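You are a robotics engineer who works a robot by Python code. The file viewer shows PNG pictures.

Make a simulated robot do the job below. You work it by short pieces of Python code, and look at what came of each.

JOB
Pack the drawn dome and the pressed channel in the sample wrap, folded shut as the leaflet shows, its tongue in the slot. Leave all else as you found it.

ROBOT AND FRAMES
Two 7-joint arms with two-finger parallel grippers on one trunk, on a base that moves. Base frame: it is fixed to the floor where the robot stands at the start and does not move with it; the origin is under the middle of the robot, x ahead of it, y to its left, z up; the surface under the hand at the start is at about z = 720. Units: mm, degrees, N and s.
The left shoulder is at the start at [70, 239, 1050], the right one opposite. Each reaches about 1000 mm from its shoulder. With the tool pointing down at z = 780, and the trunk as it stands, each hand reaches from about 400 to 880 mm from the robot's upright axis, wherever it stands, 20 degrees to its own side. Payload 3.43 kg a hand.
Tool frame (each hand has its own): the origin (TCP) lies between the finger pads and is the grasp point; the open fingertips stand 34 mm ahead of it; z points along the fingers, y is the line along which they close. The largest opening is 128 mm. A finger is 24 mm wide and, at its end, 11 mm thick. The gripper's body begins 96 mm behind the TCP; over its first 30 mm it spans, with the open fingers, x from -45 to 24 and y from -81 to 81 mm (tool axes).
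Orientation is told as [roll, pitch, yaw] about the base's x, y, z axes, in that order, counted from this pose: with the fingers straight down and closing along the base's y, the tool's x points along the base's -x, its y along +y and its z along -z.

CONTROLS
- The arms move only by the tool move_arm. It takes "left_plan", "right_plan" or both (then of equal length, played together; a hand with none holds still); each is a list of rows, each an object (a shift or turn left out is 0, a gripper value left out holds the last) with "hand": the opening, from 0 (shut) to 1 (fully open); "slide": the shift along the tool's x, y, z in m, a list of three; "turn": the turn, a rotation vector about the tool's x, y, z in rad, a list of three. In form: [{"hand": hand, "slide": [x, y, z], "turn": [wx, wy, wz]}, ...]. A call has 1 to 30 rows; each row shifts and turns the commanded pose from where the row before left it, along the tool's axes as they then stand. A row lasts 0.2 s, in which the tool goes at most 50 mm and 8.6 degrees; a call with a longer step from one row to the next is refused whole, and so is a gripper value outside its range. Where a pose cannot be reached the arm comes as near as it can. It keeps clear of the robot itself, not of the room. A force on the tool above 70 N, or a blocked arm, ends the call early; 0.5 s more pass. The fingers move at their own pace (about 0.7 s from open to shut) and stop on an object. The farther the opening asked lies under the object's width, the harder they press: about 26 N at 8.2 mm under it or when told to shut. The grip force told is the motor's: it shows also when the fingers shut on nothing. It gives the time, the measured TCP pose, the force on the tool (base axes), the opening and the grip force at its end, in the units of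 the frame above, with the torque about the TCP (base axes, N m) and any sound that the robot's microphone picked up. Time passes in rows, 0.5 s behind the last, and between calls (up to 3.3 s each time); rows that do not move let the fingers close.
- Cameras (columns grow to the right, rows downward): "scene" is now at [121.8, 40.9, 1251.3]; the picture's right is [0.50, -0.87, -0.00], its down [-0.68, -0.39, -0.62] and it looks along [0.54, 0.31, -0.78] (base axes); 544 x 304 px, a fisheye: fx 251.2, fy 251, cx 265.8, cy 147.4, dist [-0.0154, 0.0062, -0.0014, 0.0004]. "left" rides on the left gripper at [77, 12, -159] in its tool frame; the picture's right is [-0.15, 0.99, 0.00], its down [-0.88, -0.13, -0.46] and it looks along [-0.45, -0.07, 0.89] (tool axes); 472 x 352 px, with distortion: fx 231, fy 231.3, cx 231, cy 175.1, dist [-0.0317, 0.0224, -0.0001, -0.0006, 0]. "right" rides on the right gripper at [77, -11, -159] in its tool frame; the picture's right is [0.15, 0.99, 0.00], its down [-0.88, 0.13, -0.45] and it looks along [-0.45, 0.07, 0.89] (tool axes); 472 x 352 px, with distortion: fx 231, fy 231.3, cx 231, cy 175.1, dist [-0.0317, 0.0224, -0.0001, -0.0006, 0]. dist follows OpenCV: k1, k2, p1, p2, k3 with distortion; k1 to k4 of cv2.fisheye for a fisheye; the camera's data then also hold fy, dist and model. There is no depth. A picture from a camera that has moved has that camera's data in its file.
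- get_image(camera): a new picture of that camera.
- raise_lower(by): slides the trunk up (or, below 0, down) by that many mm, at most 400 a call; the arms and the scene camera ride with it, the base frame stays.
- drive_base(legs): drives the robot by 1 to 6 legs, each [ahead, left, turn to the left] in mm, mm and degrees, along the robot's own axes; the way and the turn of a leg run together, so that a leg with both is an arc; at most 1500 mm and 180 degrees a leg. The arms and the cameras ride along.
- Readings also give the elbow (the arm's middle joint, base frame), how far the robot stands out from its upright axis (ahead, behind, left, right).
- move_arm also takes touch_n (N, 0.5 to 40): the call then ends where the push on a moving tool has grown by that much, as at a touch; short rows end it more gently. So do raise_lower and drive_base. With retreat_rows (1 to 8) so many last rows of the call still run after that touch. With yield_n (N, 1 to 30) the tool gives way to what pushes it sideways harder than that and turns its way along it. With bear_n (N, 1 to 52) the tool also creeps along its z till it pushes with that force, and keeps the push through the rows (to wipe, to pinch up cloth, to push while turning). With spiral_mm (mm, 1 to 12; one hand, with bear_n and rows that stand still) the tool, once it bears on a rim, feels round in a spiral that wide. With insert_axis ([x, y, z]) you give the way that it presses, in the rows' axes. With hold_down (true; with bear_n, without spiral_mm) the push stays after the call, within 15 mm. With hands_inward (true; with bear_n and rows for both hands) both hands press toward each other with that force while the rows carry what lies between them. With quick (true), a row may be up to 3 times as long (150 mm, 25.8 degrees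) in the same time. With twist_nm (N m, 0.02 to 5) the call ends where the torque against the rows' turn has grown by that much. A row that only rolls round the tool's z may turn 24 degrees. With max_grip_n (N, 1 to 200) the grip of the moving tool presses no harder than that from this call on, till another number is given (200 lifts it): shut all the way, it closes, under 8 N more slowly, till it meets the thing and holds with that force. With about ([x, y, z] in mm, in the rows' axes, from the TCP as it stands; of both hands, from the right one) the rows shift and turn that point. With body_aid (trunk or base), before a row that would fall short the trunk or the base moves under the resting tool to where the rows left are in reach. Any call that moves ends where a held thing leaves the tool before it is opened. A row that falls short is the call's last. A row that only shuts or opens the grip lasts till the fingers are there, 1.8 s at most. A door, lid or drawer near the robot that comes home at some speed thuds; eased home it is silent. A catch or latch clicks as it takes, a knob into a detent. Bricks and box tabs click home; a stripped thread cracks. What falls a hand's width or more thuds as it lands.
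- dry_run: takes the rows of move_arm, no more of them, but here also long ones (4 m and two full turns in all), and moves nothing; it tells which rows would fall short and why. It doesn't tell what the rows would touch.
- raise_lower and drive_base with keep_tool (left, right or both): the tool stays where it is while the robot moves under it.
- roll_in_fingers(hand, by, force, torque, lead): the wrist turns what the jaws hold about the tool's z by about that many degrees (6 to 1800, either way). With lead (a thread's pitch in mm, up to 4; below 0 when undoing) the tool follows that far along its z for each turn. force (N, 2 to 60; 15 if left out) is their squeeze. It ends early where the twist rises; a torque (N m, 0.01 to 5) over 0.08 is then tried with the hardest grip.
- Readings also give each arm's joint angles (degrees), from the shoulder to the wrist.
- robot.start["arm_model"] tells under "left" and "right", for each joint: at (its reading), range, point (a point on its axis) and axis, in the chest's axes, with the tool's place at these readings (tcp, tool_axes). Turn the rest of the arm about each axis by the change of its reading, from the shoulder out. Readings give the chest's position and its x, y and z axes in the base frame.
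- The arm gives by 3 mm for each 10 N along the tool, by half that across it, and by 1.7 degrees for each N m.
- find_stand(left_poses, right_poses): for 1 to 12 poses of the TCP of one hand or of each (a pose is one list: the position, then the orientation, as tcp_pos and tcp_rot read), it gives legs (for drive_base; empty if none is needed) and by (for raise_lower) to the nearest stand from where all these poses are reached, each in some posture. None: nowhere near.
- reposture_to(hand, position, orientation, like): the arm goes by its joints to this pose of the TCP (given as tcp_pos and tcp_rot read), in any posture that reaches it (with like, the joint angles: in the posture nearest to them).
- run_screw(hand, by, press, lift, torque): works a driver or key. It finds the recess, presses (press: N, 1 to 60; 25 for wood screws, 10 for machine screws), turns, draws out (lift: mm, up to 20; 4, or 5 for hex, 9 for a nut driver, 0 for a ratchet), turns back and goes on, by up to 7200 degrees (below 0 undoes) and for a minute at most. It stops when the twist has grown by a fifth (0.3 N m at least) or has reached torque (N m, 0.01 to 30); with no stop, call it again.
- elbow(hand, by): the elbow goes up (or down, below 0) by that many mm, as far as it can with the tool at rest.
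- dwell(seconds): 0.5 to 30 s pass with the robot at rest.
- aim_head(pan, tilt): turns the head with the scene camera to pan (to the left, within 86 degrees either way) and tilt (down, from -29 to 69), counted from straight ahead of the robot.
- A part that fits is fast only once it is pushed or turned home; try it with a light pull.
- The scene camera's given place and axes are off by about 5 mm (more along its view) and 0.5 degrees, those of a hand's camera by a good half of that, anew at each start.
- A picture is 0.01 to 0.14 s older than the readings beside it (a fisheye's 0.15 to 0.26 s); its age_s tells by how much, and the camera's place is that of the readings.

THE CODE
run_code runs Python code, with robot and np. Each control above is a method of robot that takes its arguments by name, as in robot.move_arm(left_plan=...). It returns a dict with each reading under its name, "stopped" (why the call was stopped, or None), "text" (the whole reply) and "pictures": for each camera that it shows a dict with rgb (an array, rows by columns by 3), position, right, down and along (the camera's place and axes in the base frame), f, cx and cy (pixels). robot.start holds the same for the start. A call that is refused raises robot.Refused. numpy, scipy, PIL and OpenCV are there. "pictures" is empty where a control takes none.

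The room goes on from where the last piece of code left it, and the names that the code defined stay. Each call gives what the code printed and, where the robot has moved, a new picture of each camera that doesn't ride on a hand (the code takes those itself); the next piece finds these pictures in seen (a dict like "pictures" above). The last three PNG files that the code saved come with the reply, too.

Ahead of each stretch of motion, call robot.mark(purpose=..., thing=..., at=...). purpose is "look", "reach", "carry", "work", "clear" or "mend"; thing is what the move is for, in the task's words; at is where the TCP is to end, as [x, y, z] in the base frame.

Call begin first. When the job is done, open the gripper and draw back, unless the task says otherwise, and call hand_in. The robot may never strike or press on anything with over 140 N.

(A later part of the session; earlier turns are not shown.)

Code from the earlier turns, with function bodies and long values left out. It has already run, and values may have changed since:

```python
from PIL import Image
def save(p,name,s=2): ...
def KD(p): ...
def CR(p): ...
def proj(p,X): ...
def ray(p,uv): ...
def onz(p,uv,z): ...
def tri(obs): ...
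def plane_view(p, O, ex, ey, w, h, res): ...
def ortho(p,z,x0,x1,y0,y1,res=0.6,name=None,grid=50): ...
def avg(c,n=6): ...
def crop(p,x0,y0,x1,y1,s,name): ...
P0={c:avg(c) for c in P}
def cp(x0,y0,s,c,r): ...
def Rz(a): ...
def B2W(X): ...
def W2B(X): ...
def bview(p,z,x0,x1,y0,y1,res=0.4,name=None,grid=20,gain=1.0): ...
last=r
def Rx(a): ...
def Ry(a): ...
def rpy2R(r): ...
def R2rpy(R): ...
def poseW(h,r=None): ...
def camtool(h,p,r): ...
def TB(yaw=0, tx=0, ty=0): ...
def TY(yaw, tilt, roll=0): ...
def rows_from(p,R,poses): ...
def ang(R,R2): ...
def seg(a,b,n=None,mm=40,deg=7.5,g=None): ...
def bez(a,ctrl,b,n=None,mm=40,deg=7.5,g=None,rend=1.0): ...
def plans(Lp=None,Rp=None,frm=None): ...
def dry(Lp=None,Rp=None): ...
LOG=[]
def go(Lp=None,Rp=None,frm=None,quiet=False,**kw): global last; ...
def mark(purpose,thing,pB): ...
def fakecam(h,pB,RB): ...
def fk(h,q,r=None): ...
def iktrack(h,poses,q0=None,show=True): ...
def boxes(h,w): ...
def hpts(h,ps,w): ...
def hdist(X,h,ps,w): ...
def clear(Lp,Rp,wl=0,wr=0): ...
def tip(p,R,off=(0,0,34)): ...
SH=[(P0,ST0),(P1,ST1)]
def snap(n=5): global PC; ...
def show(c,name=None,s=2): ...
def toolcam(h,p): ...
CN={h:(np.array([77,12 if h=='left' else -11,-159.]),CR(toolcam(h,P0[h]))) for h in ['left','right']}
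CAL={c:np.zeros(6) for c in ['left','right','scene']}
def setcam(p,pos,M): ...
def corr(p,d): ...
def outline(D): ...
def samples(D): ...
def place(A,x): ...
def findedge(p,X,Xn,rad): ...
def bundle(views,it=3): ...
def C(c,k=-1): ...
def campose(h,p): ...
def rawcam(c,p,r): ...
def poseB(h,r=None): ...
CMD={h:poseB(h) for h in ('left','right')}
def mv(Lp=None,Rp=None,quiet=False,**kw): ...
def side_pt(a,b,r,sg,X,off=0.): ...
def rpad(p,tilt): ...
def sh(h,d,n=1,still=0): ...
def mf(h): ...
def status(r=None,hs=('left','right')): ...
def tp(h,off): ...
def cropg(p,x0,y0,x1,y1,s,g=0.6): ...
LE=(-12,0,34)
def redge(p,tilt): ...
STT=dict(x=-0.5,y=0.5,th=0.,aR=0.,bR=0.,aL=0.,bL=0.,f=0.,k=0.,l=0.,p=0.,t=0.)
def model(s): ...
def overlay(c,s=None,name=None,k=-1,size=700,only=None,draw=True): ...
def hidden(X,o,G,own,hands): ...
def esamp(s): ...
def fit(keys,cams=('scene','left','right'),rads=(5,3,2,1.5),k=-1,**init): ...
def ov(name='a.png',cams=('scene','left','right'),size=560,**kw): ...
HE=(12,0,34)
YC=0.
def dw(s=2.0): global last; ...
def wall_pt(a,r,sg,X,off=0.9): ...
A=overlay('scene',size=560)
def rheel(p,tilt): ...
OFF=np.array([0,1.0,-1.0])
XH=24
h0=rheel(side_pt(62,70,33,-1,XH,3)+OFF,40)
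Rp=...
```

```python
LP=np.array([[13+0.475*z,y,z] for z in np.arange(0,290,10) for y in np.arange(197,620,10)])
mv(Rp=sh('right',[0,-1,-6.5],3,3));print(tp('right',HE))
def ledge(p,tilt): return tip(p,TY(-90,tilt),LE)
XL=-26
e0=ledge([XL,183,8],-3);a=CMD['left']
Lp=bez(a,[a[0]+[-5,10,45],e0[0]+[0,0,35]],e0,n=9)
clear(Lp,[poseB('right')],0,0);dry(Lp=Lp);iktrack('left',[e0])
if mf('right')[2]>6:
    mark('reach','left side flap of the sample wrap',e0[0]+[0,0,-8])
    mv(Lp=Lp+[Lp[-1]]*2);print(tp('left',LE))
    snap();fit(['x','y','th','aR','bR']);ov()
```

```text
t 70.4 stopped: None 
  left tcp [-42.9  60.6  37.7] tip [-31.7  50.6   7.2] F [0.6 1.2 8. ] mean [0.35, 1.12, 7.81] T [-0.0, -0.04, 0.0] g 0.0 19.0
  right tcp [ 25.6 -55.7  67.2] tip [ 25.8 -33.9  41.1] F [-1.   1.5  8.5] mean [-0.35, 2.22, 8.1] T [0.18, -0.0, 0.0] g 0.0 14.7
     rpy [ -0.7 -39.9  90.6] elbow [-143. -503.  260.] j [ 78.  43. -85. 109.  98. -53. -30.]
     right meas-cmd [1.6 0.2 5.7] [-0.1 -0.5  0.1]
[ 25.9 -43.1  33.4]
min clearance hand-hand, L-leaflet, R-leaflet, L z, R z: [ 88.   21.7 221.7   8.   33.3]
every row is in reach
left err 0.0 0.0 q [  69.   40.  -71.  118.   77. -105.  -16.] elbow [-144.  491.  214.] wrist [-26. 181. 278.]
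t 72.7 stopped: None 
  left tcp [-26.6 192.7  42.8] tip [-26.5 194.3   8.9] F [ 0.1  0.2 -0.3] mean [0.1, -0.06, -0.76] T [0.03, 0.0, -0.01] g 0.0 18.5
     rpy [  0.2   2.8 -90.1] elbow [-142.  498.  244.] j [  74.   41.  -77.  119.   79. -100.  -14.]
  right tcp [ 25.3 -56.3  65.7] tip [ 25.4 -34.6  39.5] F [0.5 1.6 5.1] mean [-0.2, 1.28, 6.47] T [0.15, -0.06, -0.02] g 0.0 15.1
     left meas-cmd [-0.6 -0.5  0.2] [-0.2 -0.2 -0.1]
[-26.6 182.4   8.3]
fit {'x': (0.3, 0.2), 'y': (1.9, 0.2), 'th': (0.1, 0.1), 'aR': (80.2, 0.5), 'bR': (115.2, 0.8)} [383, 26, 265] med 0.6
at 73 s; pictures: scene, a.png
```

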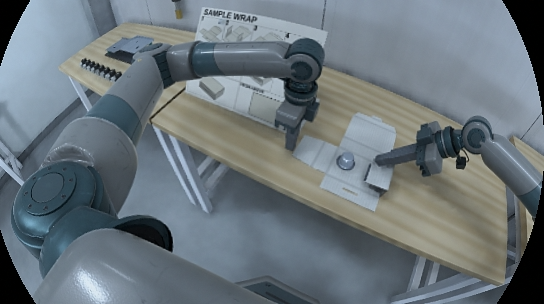

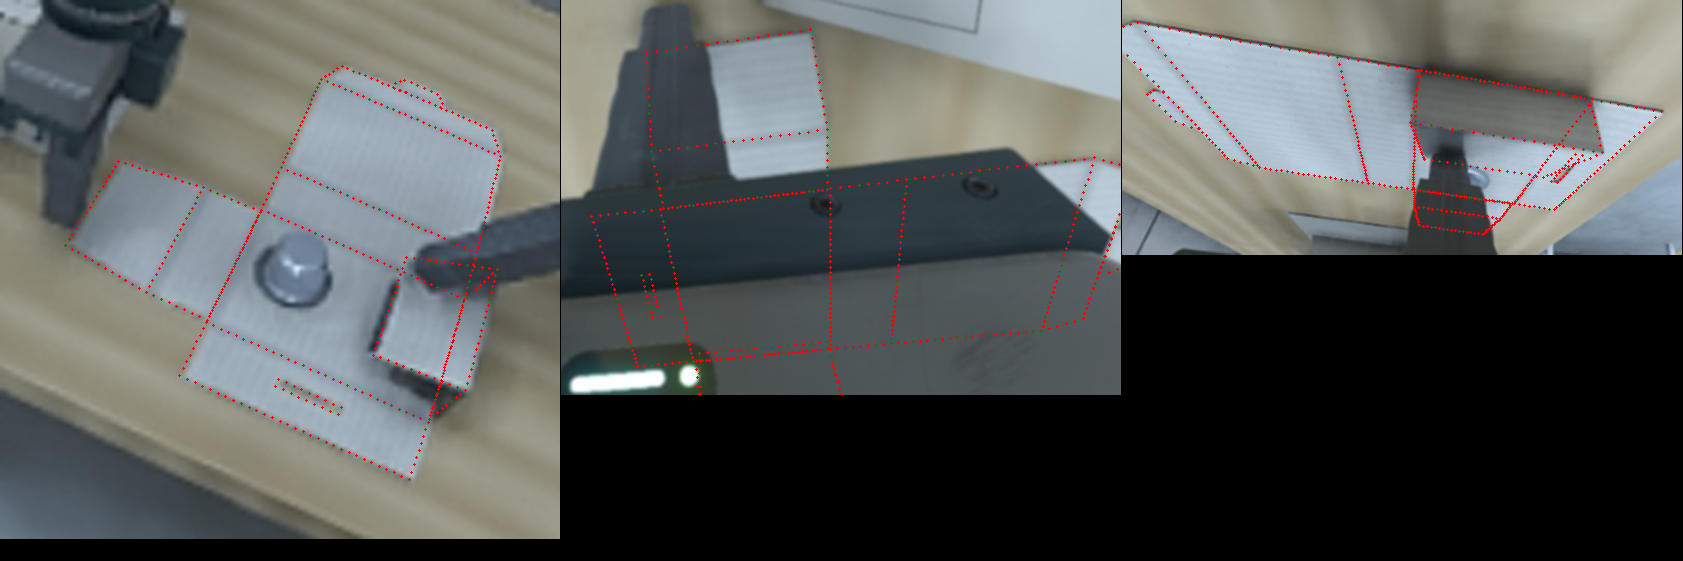

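```python
e1=ledge([XL,183.5,-1.6],-3)
Lp=seg(CMD['left'],e1,n=3)
mv(Lp=Lp+[Lp[-1]]*3);print(tp('left',LE),tp('right',HE))
snap();fit(['x','y','th','aR','bR']);ov();save(PC['right'],'right.png')
bview(C('left'),1.5,-70,70,100,230,0.2,'b.png',grid=10);
```

```text
t 74.0 stopped: None 
  left tcp [-26.2 192.4  35.6] tip [-26.1 194.1   1.6] F [-1.   0.5  3.2] mean [-0.66, -0.18, 2.52] T [-0.01, 0.04, 0.02] g 0.0 19.1
     rpy [  0.3   2.8 -90.1] elbow [-140.  497.  235.] j [  73.   41.  -78.  119.   78. -100.  -14.]
  right tcp [ 25.1 -56.4  65.7] tip [ 25.2 -34.8  39.5] F [0.5 1.5 6.3] mean [-0.22, 1.9, 5.56] T [0.14, 0.02, -0.03] g 0.0 14.7
     left meas-cmd [-0.2 -1.3  2.6] [-0.2 -0.3 -0.1]
[-26.1 182.1   1.1] [ 25.3 -44.   31.9]
fit {'x': (0.6, 0.2), 'y': (2.3, 0.2), 'th': (0.0, 0.1), 'aR': (79.8, 0.4), 'bR': (115.7, 0.9)} [369, 14, 269] med 0.59
at 74 s; pictures: scene, a.png, right.png, b.png
```

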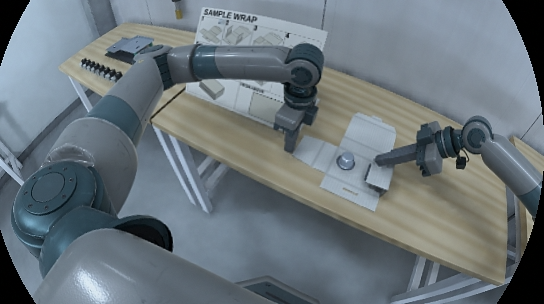

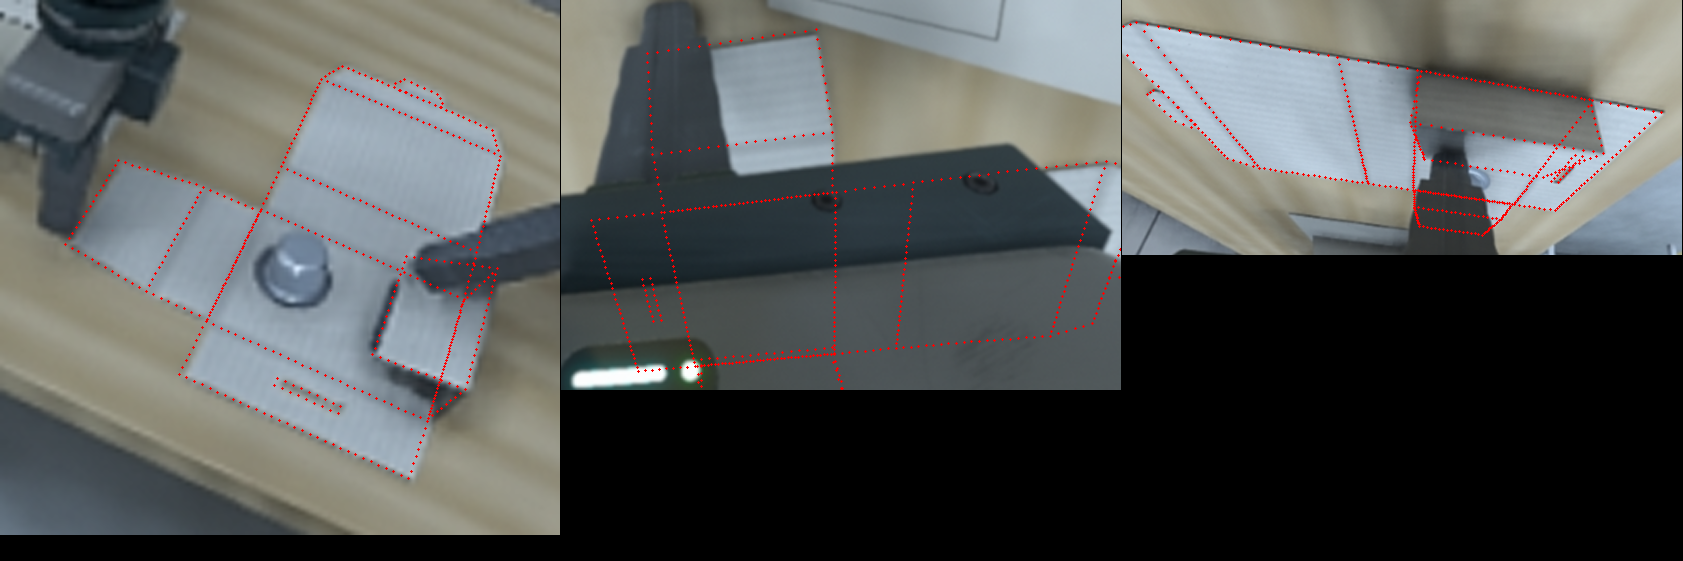

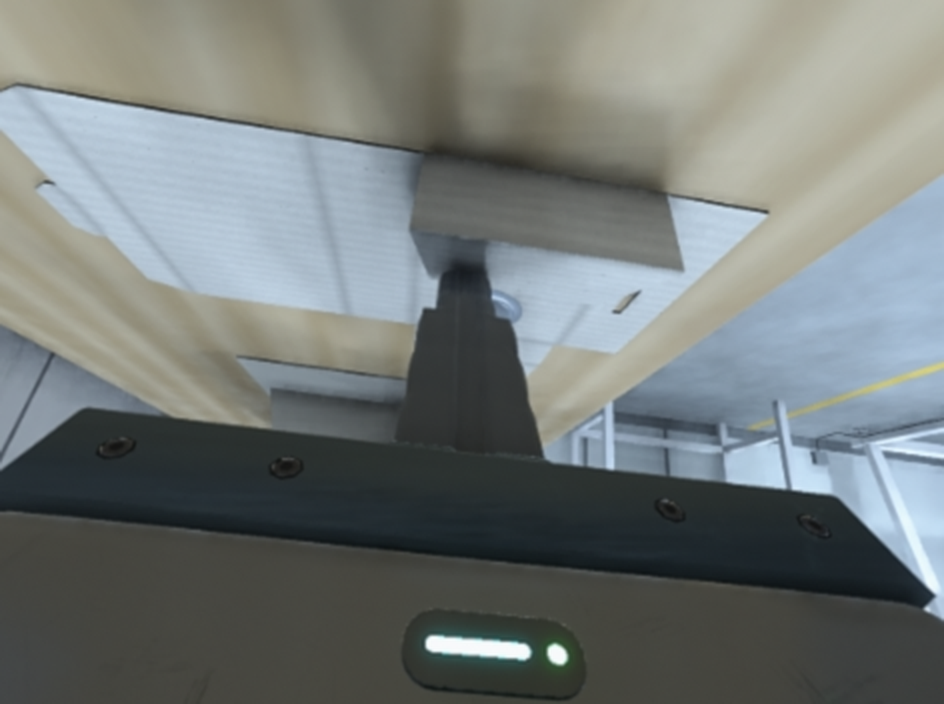

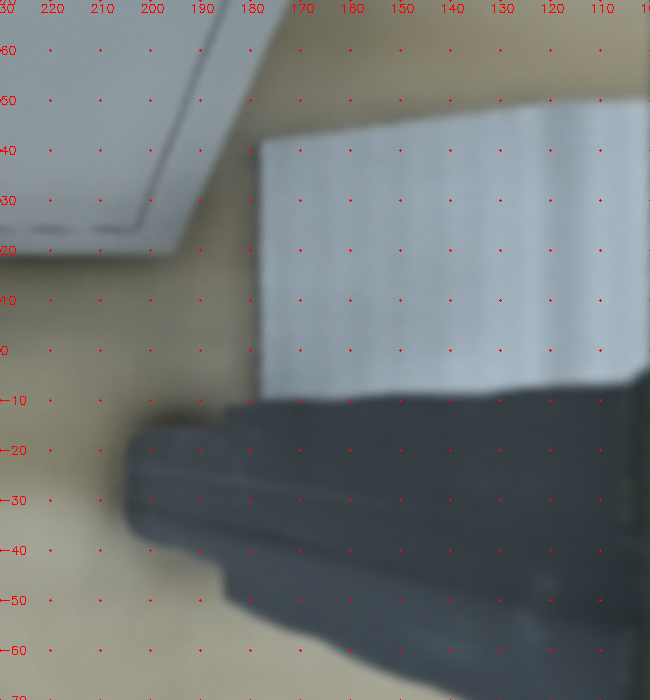

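```python
mark('work','fold the left side of the sample wrap',ledge(side_pt(5,115,42,1,XL),0)[0])
Lp=seg(CMD['left'],ledge([XL,177.3,-2.0],-3),n=4)
mv(Lp+[Lp[-1]]*4,sh('right',[0,1.5,-2],2));print(tp('left',LE),tp('right',HE))
```

```text
t 75.7 stopped: None 
  left tcp [-27.6 188.4  34. ] tip [-27.6 190.3   0. ] F [-1.1  5.1  6.1] mean [-0.98, 5.42, 5.54] T [0.14, 0.04, 0.0] g 0.0 18.9
     rpy [  0.    3.2 -90. ] elbow [-138.  492.  237.] j [  73.   40.  -78.  119.   78. -100.  -14.]
  right tcp [ 25.1 -53.5  64.5] tip [ 25.2 -31.8  38.4] F [-0.6  1.8  6. ] mean [0.02, 2.38, 6.71] T [0.18, 0.01, 0.0] g 0.0 15.2
     rpy [ -0.6 -39.7  90.6] elbow [-143. -500.  258.] j [ 77.  42. -86. 109.  98. -53. -30.]
     left meas-cmd [-1.6  0.9  1.4] [ 0.2 -0.  -0. ]
     right meas-cmd [1.1 0.9 5. ] [-0.3 -0.5  0.2]
[-27.6 178.4  -0.6] [ 25.3 -41.   30.7]
at 76 s; pictures: scene
```

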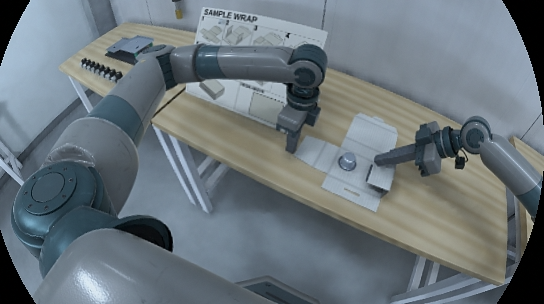

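```python
Lp=[ledge([XL,y,z],t) for y,z,t in [(176.4,-1.2,-3),(175.9,0.8,-2.5),(175.6,3.5,-2),(175.1,7,-1),(174.3,11,0),(173.0,16,2)]]
mv(Lp=Lp+[Lp[-1]]*3);print(tp('left',LE))
snap();fit(['x','y','th','aR','bR','aL','bL'],cams=('scene','left'),y=0,aL=4,bL=9);ov()
bview(C('scene'),1.5,-70,70,60,230,0.25,'b.png',grid=10);
```

```text
t 77.6 stopped: None 
  left tcp [-28.  185.8  49.8] tip [-27.9 184.6  15.8] F [0.6 0.3 0.2] mean [0.11, -0.09, 0.13] T [0.0, 0.01, 0.0] g 0.0 19.5
     rpy [  0.1  -2.  -90.1] elbow [-148.  508.  238.] j [ 73.  42. -75. 120.  81. -97. -15.]
  right tcp [ 25.3 -53.7  64.6] tip [ 25.4 -32.   38.5] F [-0.4  1.4  5.2] mean [0.31, 1.37, 5.92] T [0.12, -0.01, 0.04] g 0.0 15.0
     left meas-cmd [-2.  -0.4  0.3] [ 0.  -0.1 -0.1]
[-27.9 172.6  16.2]
fit {'x': (2.0, 0.4), 'y': (-4.9, 0.3), 'th': (-0.3, 0.2), 'aR': (81.3, 1.0), 'bR': (117.2, 2.1), 'aL': (-0.3, 2.1), 'bL': (1.0, 3.8)} [384, 12] med 0.18
at 78 s; pictures: scene, a.png, b.png
```

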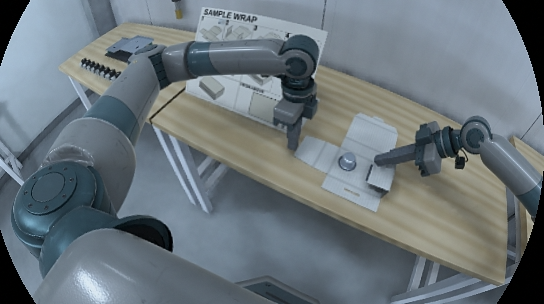

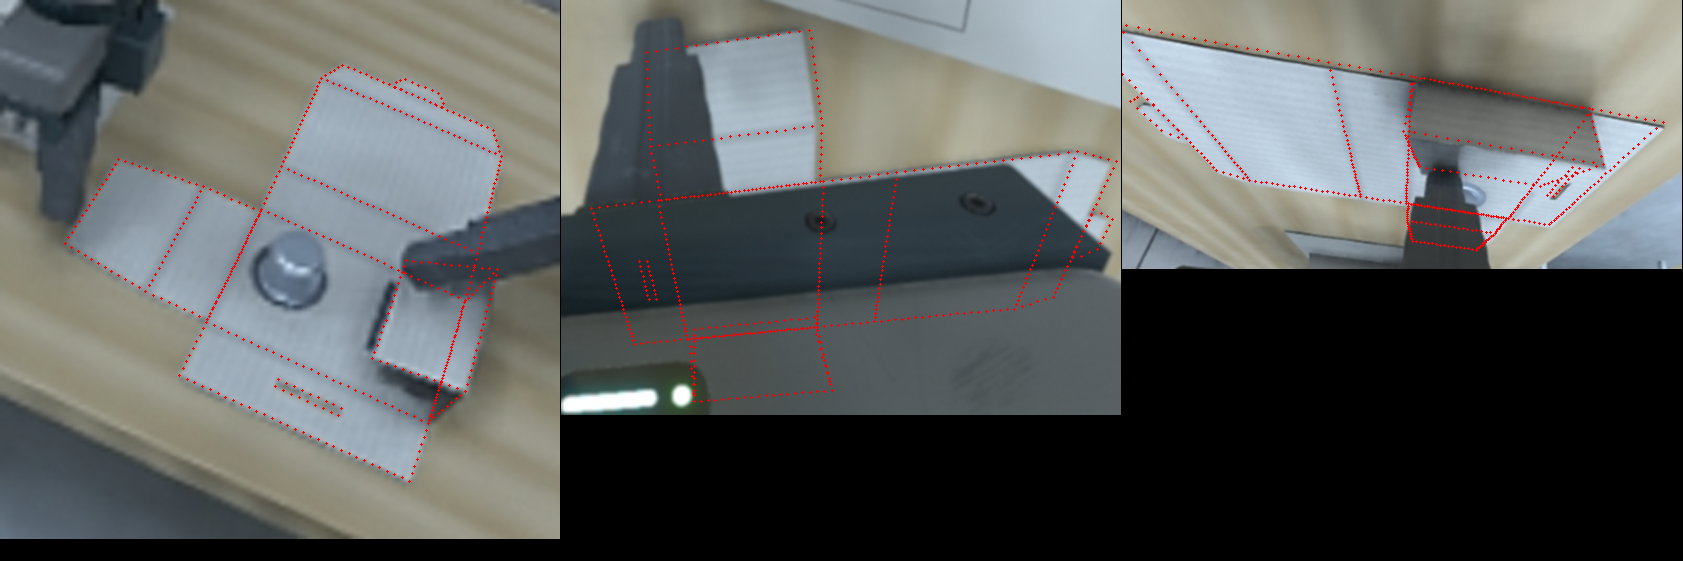

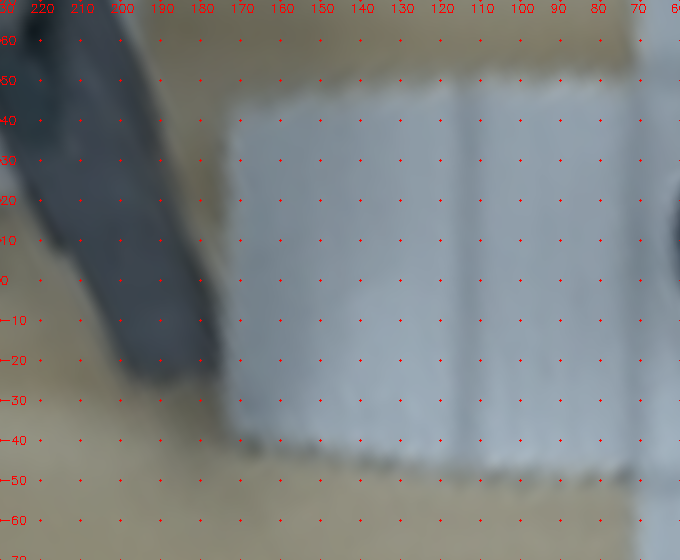

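```python
keep=dict(STT)
for k,y0,a0,b0 in [(-4,0,90,104),(-3,0,82,113),(-2,0,82,113),(-1,-5,82,115)]:
    print(SH[k][1]['time'],end=' ');fit(['x','y','th','aR','bR'],cams=('scene',),k=k,y=y0,aR=a0,bR=b0,aL=0,bL=0)
ims=[cropg(SH[k][0]['scene'],325,135,405,215,6,1) for k in (-4,-3,-1)]
ims2=[cropg(SH[k][0]['right'],190,55,350,215,3,.8) for k in (-4,-3,-1)]
Image.fromarray(np.vstack([np.hstack(ims),np.hstack(ims2)])).save('a.png')
for r in LOG[-6:]: print(r['time'],[l for l in r['text'].split('\n') if 'sound' in l or 'heard' in l],r['robot x, y, heading'],r['chest position'])
```

```text
69.1 fit {'x': (1.7, 0.4), 'y': (-0.7, 0.5), 'th': (-0.0, 0.2), 'aR': (91.3, 1.0), 'bR': (105.2, 1.9)} [276] med 0.19
72.7 fit {'x': (1.7, 0.4), 'y': (-0.5, 0.4), 'th': (0.0, 0.2), 'aR': (81.4, 1.1), 'bR': (116.9, 2.2)} [374] med 0.2
74.0 fit {'x': (1.9, 0.4), 'y': (-0.6, 0.4), 'th': (0.0, 0.2), 'aR': (81.4, 1.1), 'bR': (117.1, 2.1)} [380] med 0.19
77.6 fit {'x': (2.1, 0.4), 'y': (-4.9, 0.4), 'th': (-0.3, 0.2), 'aR': (81.3, 1.1), 'bR': (117.2, 2.1)} [384] med 0.18
69.1 [] [-146.9, 62.6, 18.0] [-144.1, 58.5, 1048.8]
70.4 [] [-146.9, 62.6, 18.0] [-143.8, 59.5, 1048.0]
72.7 [] [-146.9, 62.6, 18.0] [-142.2, 59.2, 1050.1]
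74.0 [] [-146.9, 62.6, 18.0] [-142.7, 59.0, 1050.2]
75.7 [] [-146.9, 62.6, 18.0] [-144.0, 60.8, 1049.5]
77.6 [] [-146.9, 62.6, 18.0] [-143.5, 60.1, 1049.3]
at 78 s; pictures: a.png
```

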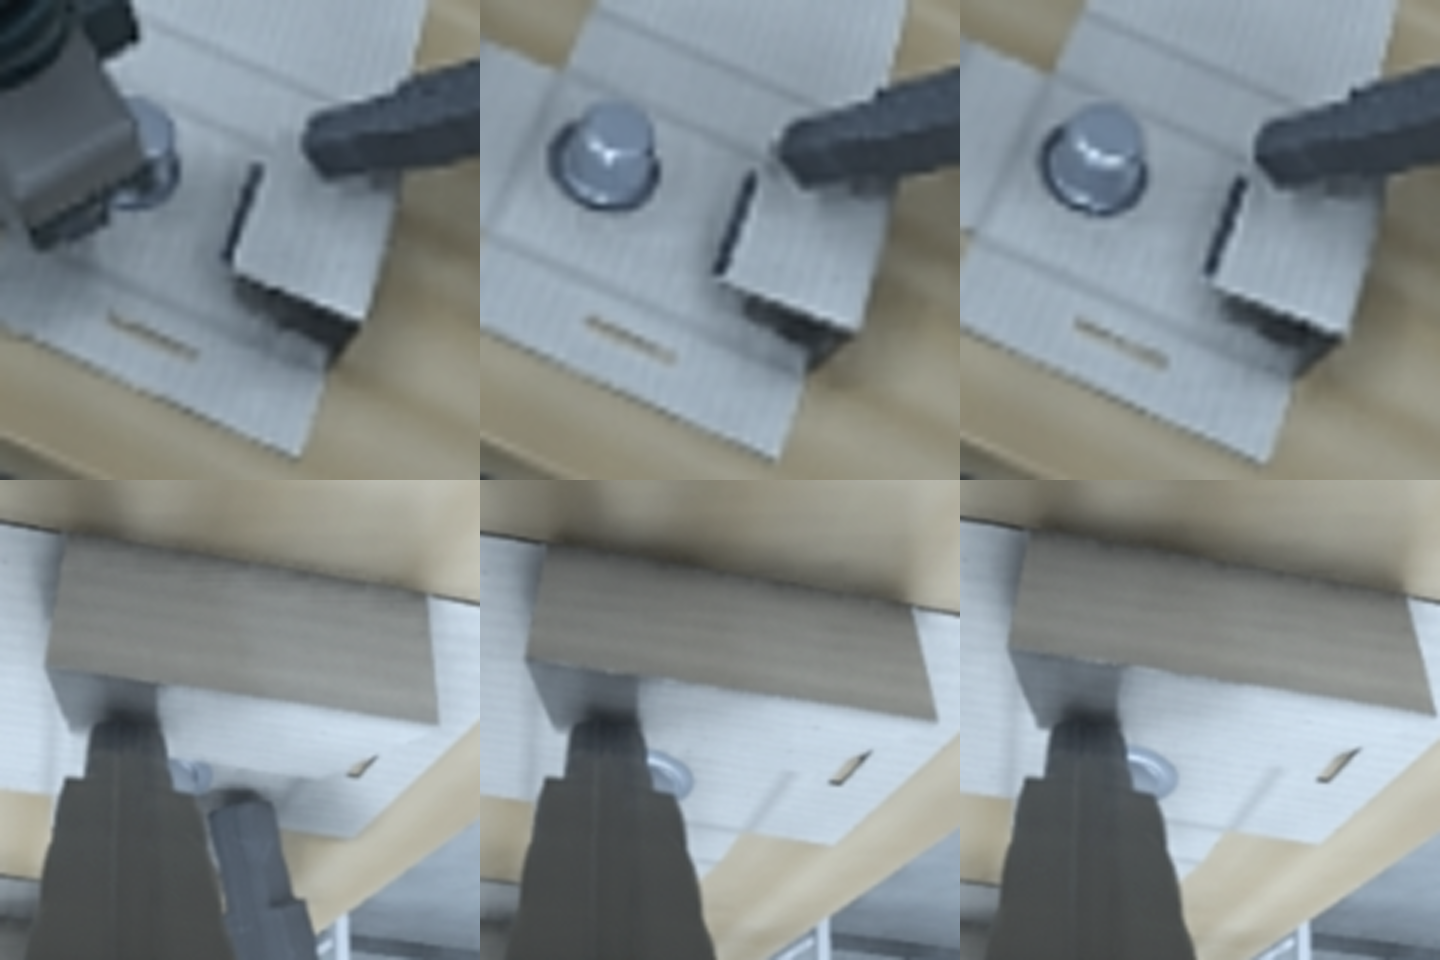

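```python
q=corr(setcam(P0['right'],*CN['right']),CAL['right']);print('rail',onz(q,[(40,204),(418,247)],-96))
YC=-4.4
a=CMD['right'];hc=a[0]+a[1]@HE;print(hc)
Rp=[rheel(p,t) for p,t in [((25,-40,33),40),((27,-24,36),39),((30,-8,34),37),((31,-2,22),35),((31,-1.5,8),35),((31,-1.5,1),35)]]
e0=ledge([-20,177.5,4],-3)
Lp=seg(CMD['left'],e0,n=6)
mark('mend','hold the sample wrap down',Rp[-1][0])
mv(Lp,Rp);print(tp('right',HE),tp('left',LE))
mv(seg(e0,ledge([-20,177.0,-1.2],-3),n=3),sh('right',[0,0,-5.0],3,3));print(tp('right',HE),tp('left',LE))
snap();fit(['x','y','th','aR','bR'],cams=('scene','left'),aR=65,bR=70,rads=(8,5,3,2,1.5));ov()
```

```text
rail [[ 21.1 -65.6 -96. ]
 [ 21.6  64.  -96. ]]
[ 24.  -41.7  25.7]
t 79.4 stopped: None 
  left tcp [-19.6 187.4  39. ] tip [-19.7 189.3   5.1] F [-0.5  0.3  0. ] mean None T [0.03, 0.03, 0.0] g 0.0 19.3
     rpy [ -0.2   3.2 -90.2] elbow [-135.  487.  238.] j [  74.   39.  -77.  118.   79. -101.  -14.]
  right tcp [ 32.4 -12.5  37.2] tip [32.4  6.8  9.1] F [0.3 0.  1.3] mean None T [0.01, -0.0, -0.01] g 0.0 14.9
     rpy [ -0.3 -34.5  90.4] elbow [-108. -456.  259.] j [ 79.  35. -89. 106.  92. -55. -23.]
     left meas-cmd [ 0.4 -0.3  0.5] [ 0.2  0.2 -0.1]
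     right meas-cmd [ 1.4 -1.3  1.4] [-0.5 -0.2  0.2]
[32.5 -3.1  2.4] [-19.7 177.3   4.4]
t 80.7 stopped: None 
  left tcp [-20.9 186.2  35.1] tip [-20.9 188.1   1.1] F [1.  1.4 2.9] mean [0.76, 0.66, 1.95] T [-0.01, 0.0, -0.02] g 0.0 19.0
     rpy [ -0.1   3.3 -90.1] elbow [-136.  489.  238.] j [  73.   39.  -78.  118.   78. -100.  -14.]
  right tcp [ 31.3 -12.5  36.9] tip [31.4  6.9  8.9] F [-0.2 -1.4 10.9] mean [-0.34, -1.07, 10.07] T [0.04, -0.0, 0.01] g 0.0 15.3
     rpy [ -0.4 -34.7  90.5] elbow [-108. -457.  256.] j [ 78.  35. -89. 106.  92. -54. -23.]
     left meas-cmd [-0.9 -1.   1.7] [ 0.3  0.1 -0.1]
     right meas-cmd [ 0.3 -1.3  6.1] [-0.3 -0.4  0.2]
[31.5 -3.   2.1] [-20.9 176.1   0.4]
fit {'x': (2.3, 0.4), 'y': (-4.8, 0.3), 'th': (-0.2, 0.2), 'aR': (58.5, 1.6), 'bR': (66.6, 2.5)} [320, 14] med 0.19
at 81 s; pictures: scene, a.png
```

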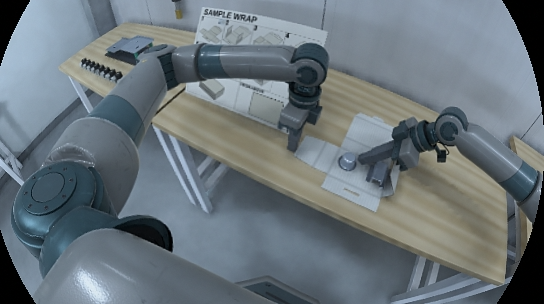

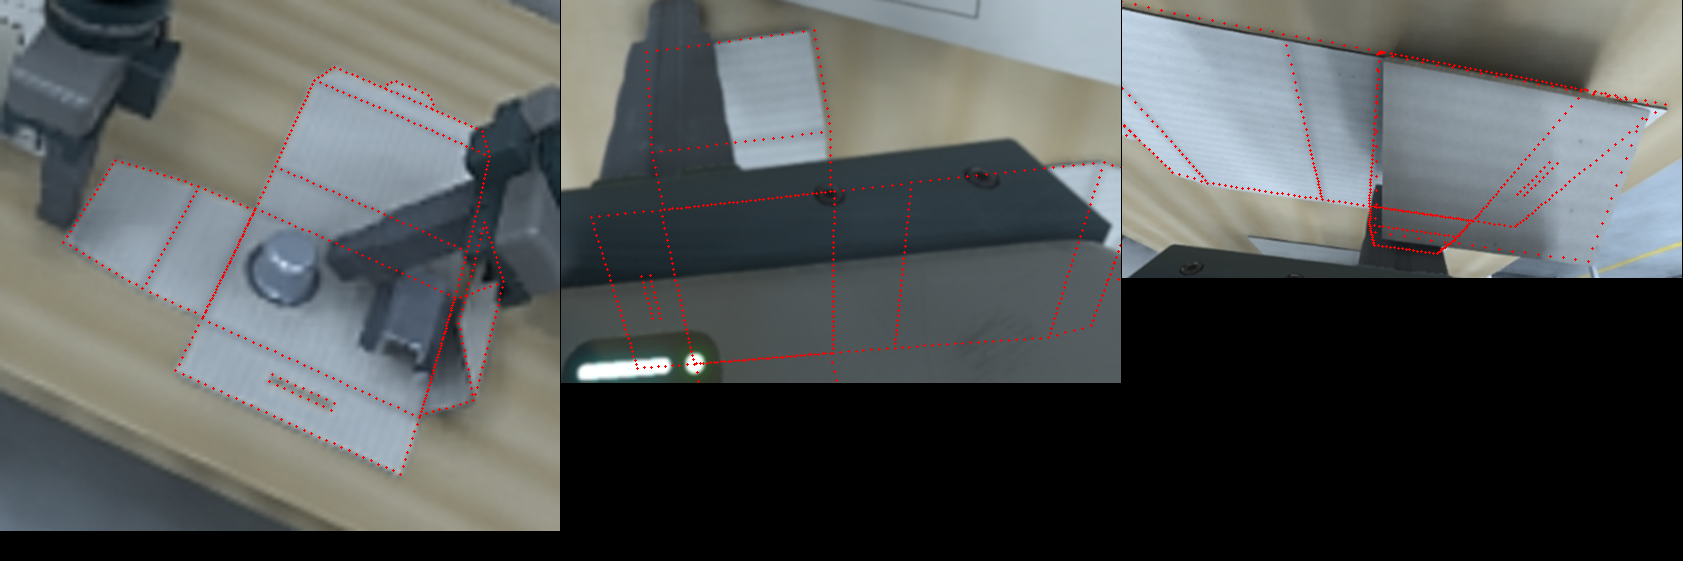

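```python
def boxes(h,w):
    s=12 if h=='left' else -11;e=max(67,w/2+17)
    return [((-12,12),(w/2,w/2+11),(-10,34)),((-12,12),(-w/2-11,-w/2),(-10,34)),((-12,12),(w/2,w/2+16),(-96,-10)),((-12,12),(-w/2-16,-w/2),(-96,-10)),((-45,24),(-e,e),(-160,-96)),((-48,48),(-48,48),(-285,-160)),((45,110),(s-26,s+26),(-195,-142))]
XL=-20
mark('work','fold the left side of the sample wrap',ledge(side_pt(5,115,42,1,XL),0)[0])
Lp=seg(CMD['left'],ledge([XL,171.8,-1.2],-3),n=3)
mv(Lp=Lp+[Lp[-1]]*3);print(tp('left',LE))
snap();fit(['x','y','th'],cams=('scene','left'))
```

```text
t 82.0 stopped: None 
  left tcp [-21.  184.6  34.5] tip [-20.9 186.8   0.6] F [-1.1  9.8  6.1] mean [0.17, 8.87, 5.48] T [0.26, -0.0, 0.01] g 0.0 18.9
     rpy [  0.2   3.7 -89.9] elbow [-133.  484.  235.] j [  73.   39.  -78.  118.   78. -101.  -14.]
  right tcp [ 32.  -12.1  36.6] tip [32.1  7.2  8.6] F [-1.  -3.4 10.3] mean [0.21, -3.2, 10.64] T [-0.03, -0.0, -0.02] g 0.0 14.6
     left meas-cmd [-1.   2.6  1.2] [ 0.7 -0.2  0.1]
[-20.9 174.8  -0.2]
fit {'x': (2.2, 0.4), 'y': (-4.6, 0.3), 'th': (0.0, 0.2)} [341, 24] med 0.23
at 82 s; pictures: scene
```

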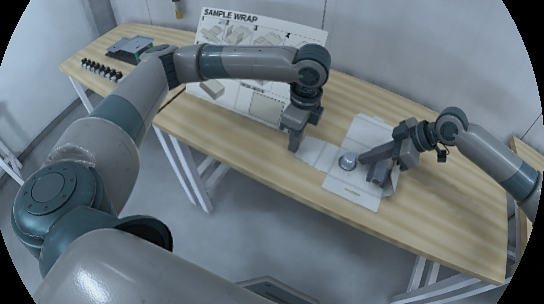

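```python
Lp=[ledge([XL,y,z],t) for y,z,t in [(172.0,0.2,-3),(172.1,2.2,-2.5),(172.0,5,-2),(171.5,9,-1),(170.6,13,0),(169.2,17.5,2)]]
mv(Lp=Lp+[Lp[-1]]*3);print(tp('left',LE))
snap();fit(['x','y','th','aL','bL'],cams=('scene','left'),aL=3,bL=5,rads=(10,6,3,2,1.5));ov()
bview(C('scene'),1.5,-70,70,60,230,0.25,'b.png',grid=10);
```

```text
t 84.1 stopped: None 
  left tcp [-22.1 182.5  51.1] tip [-22.2 181.6  17.1] F [-1.7  5.6  0.9] mean [-1.85, 6.33, 1.35] T [0.15, 0.07, -0.04] g 0.0 18.9
     rpy [ -0.3  -1.4 -89.9] elbow [-142.  498.  237.] j [ 73.  41. -75. 118.  81. -98. -15.]
  right tcp [ 33.6 -13.9  37.1] tip [33.7  5.4  9.1] F [ 0.9 -4.3 11.2] mean [0.14, -4.35, 10.43] T [-0.01, -0.06, 0.04] g 0.0 14.4
     left meas-cmd [-2.1  0.1  0.1] [0.6 0.3 0.1]
[-22.2 169.6  17.4]
fit {'x': (2.8, 0.4), 'y': (-6.0, 0.3), 'th': (0.2, 0.2), 'aL': (2.8, 2.0), 'bL': (15.7, 3.1)} [337, 15] med 0.19
at 84 s; pictures: scene, a.png, b.png
```

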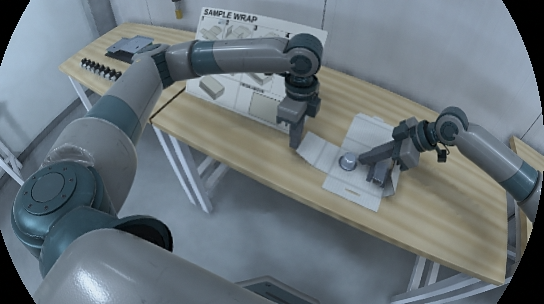

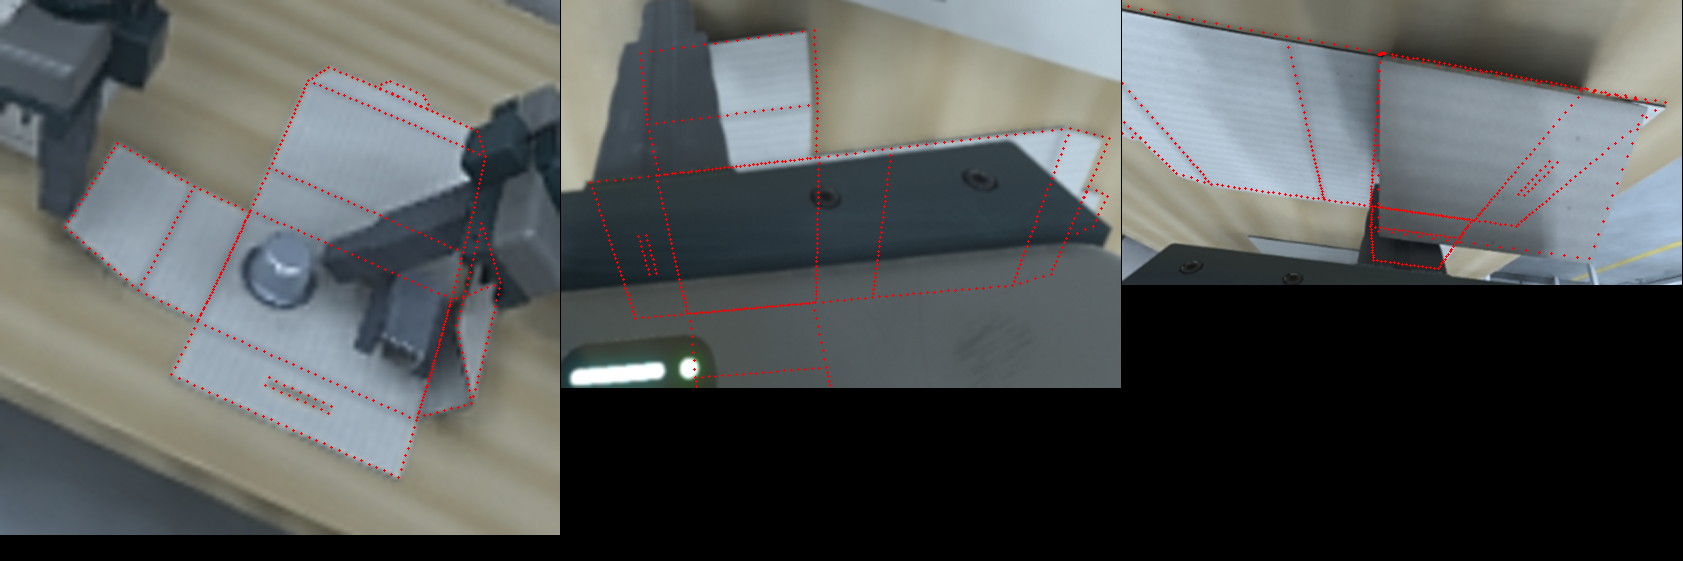

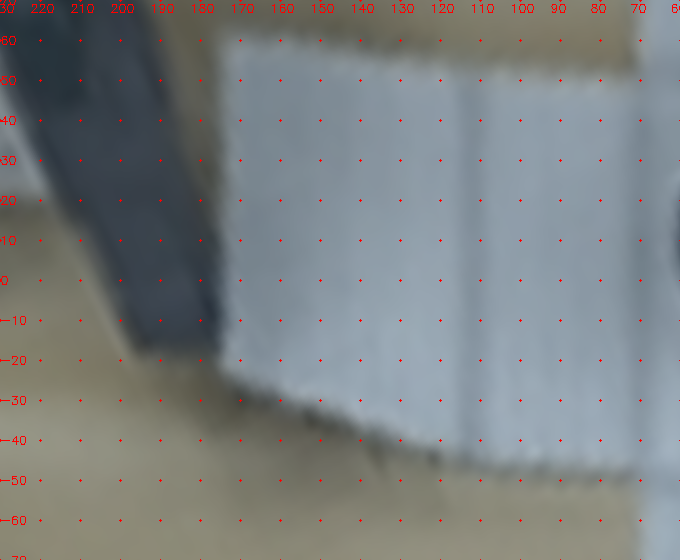

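```python
YC=-5.3
Lp=[ledge(side_pt(a_,b_,60,1,XL)+[0,dy,-3],t) for a_,b_,dy,t in [(4,21,0,9),(6,28,0.3,17),(7,38,0.8,25)]]
Lp+=[ledge(side_pt(a_,b_,r_,1,XL,.9),t) for a_,b_,r_,t in [(5,53,50,31),(3,70,44,28),(1,88,42,22),(0,105,42,16),(0,119,42,12),(0,119,42,12)]]
clear(Lp,[poseB('right')],0,0);dry(Lp=Lp)
mv(Lp=Lp+[Lp[-1]]);print(tp('left',LE))
snap();fit(['x','y','th','aL','bL'],cams=('scene','left'),aL=3,bL=116,rads=(6,3,2,1.5));ov()
```

```text
min clearance hand-hand, L-leaflet, R-leaflet, L z, R z: [ 87.2  29.3 181.8  22.5   2.2]
every row is in reach
t 86.3 stopped: None 
  left tcp [-20.8 110.2  67.5] tip [-20.7 103.1  34.3] F [ 0.  -0.2 -0.1] mean [-0.23, 2.09, 1.46] T [-0.03, -0.0, 0.02] g 0.0 19.1
     rpy [  0.2 -12.  -90.1] elbow [-128.  473.  233.] j [ 73.  37. -72. 118.  83. -91. -12.]
  right tcp [ 33.5 -13.9  35.3] tip [33.6  5.4  7.3] F [ 1.2 -3.7  9.2] mean [-0.18, -1.87, 11.4] T [0.03, -0.03, -0.01] g 0.0 14.8
     left meas-cmd [-0.8 -1.9 -1.4] [ 0.  -0.2 -0.1]
[-20.7  91.4  36.8]
fit {'x': (4.2, 0.4), 'y': (-11.6, 0.3), 'th': (1.8, 0.1), 'aL': (27.8, 0.8), 'bL': (79.4, 1.8)} [299, 102] med 0.33
at 86 s; pictures: scene, a.png
```

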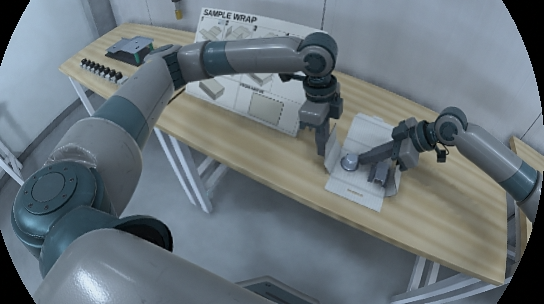

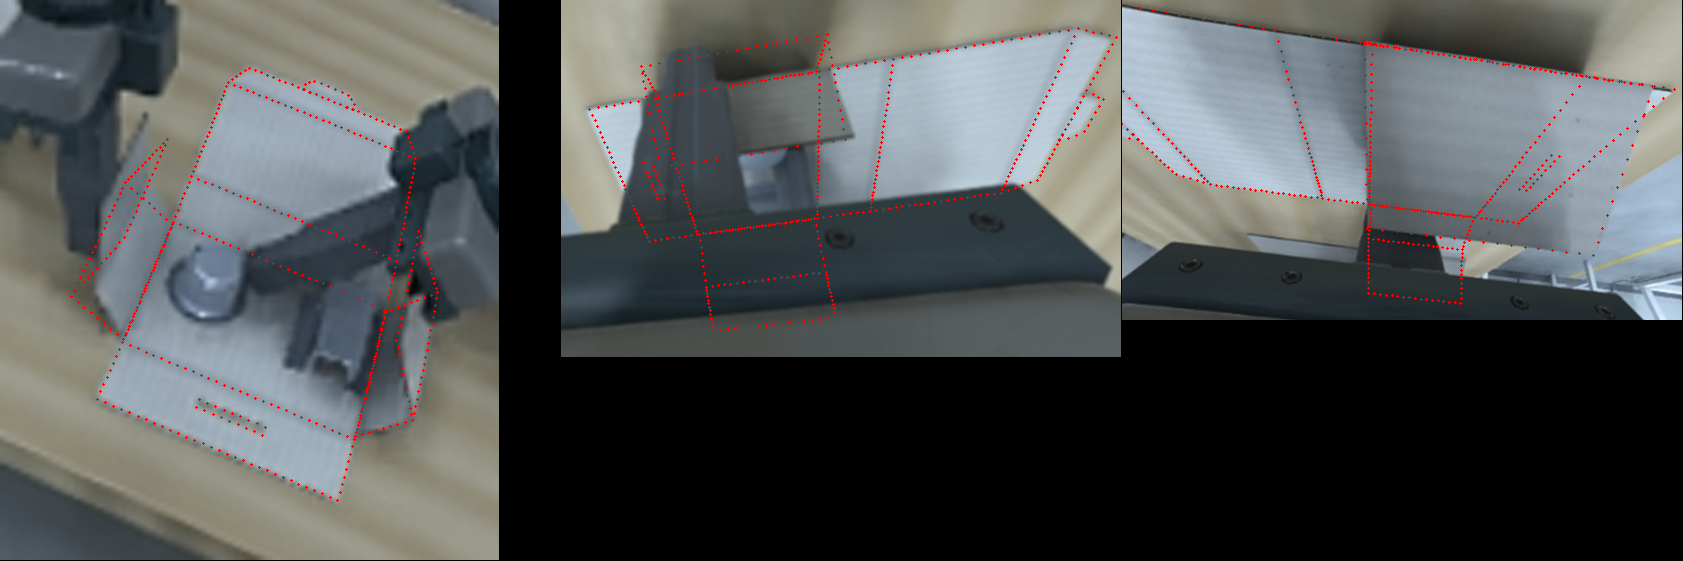

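```python
fit(['x','y','th','aL','bL','aR','bR'],cams=('scene','left'),aL=55,bL=42,rads=(8,5,3,2,1.5));ov()
print(tp('right',HE),CMD['right'][0]+CMD['right'][1]@HE);print(last['text'])
crop(PC['scene'],300,110,420,220,8,'b.png');save(PC['left'],'left.png')
```

```text
fit {'x': (4.7, 0.4), 'y': (-11.5, 0.3), 'th': (1.7, 0.1), 'aL': (50.6, 0.6), 'bL': (47.5, 1.1), 'aR': (57.8, 1.7), 'bR': (65.0, 2.6)} [320, 90] med 0.22
[33.7 -4.5  0.5] [31.  -1.5 -4. ]
time: 86.3
left_tcp_pos: [317.5, 320.5, 788.0]
left_tcp_rot: [0.3, -11.8, -72.5]
left_force: [0.1, -0.2, -0.1]
left_mean force: [-0.86, 1.92, 1.46]
left_wrist_torque: [-0.03, -0.01, 0.02]
left_grip_width: 0.0
left_grasp_force: 19.1
left_joint angles: [72.8, 36.7, -72.5, 117.7, 83.0, -90.8, -12.2]
left_elbow: [104.9, 633.1, 953.2]
right_tcp_pos: [405.6, 218.8, 755.8]
right_tcp_rot: [-0.4, -34.7, 108.2]
right_force: [2.3, -3.2, 9.2]
right_mean force: [0.4, -1.84, 11.4]
right_wrist_torque: [0.04, -0.02, -0.01]
right_grip_width: 0.0
right_grasp_force: 14.8
right_joint angles: [78.4, 35.0, -89.3, 105.8, 91.8, -54.3, -23.5]
right_elbow: [406.1, -242.6, 979.7]
left joints allow a turn about the tool's z of: [160.0, -190.0]
trunk travel left (down, up): [-531.0, 409.0]
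robot x, y, heading: [-146.8, 62.5, 18.0]
stands out: [641.0, 299.0, 548.0, 525.0]
chest position: [-143.4, 59.4, 1050.5]
chest axes: [[0.9514, 0.3078, -0.0035], [-0.3078, 0.9514, -0.0001], [0.0033, 0.0011, 1.0]]
head pan, tilt: [30.0, 51.3]
at 86 s; pictures: a.png, b.png, left.png
```

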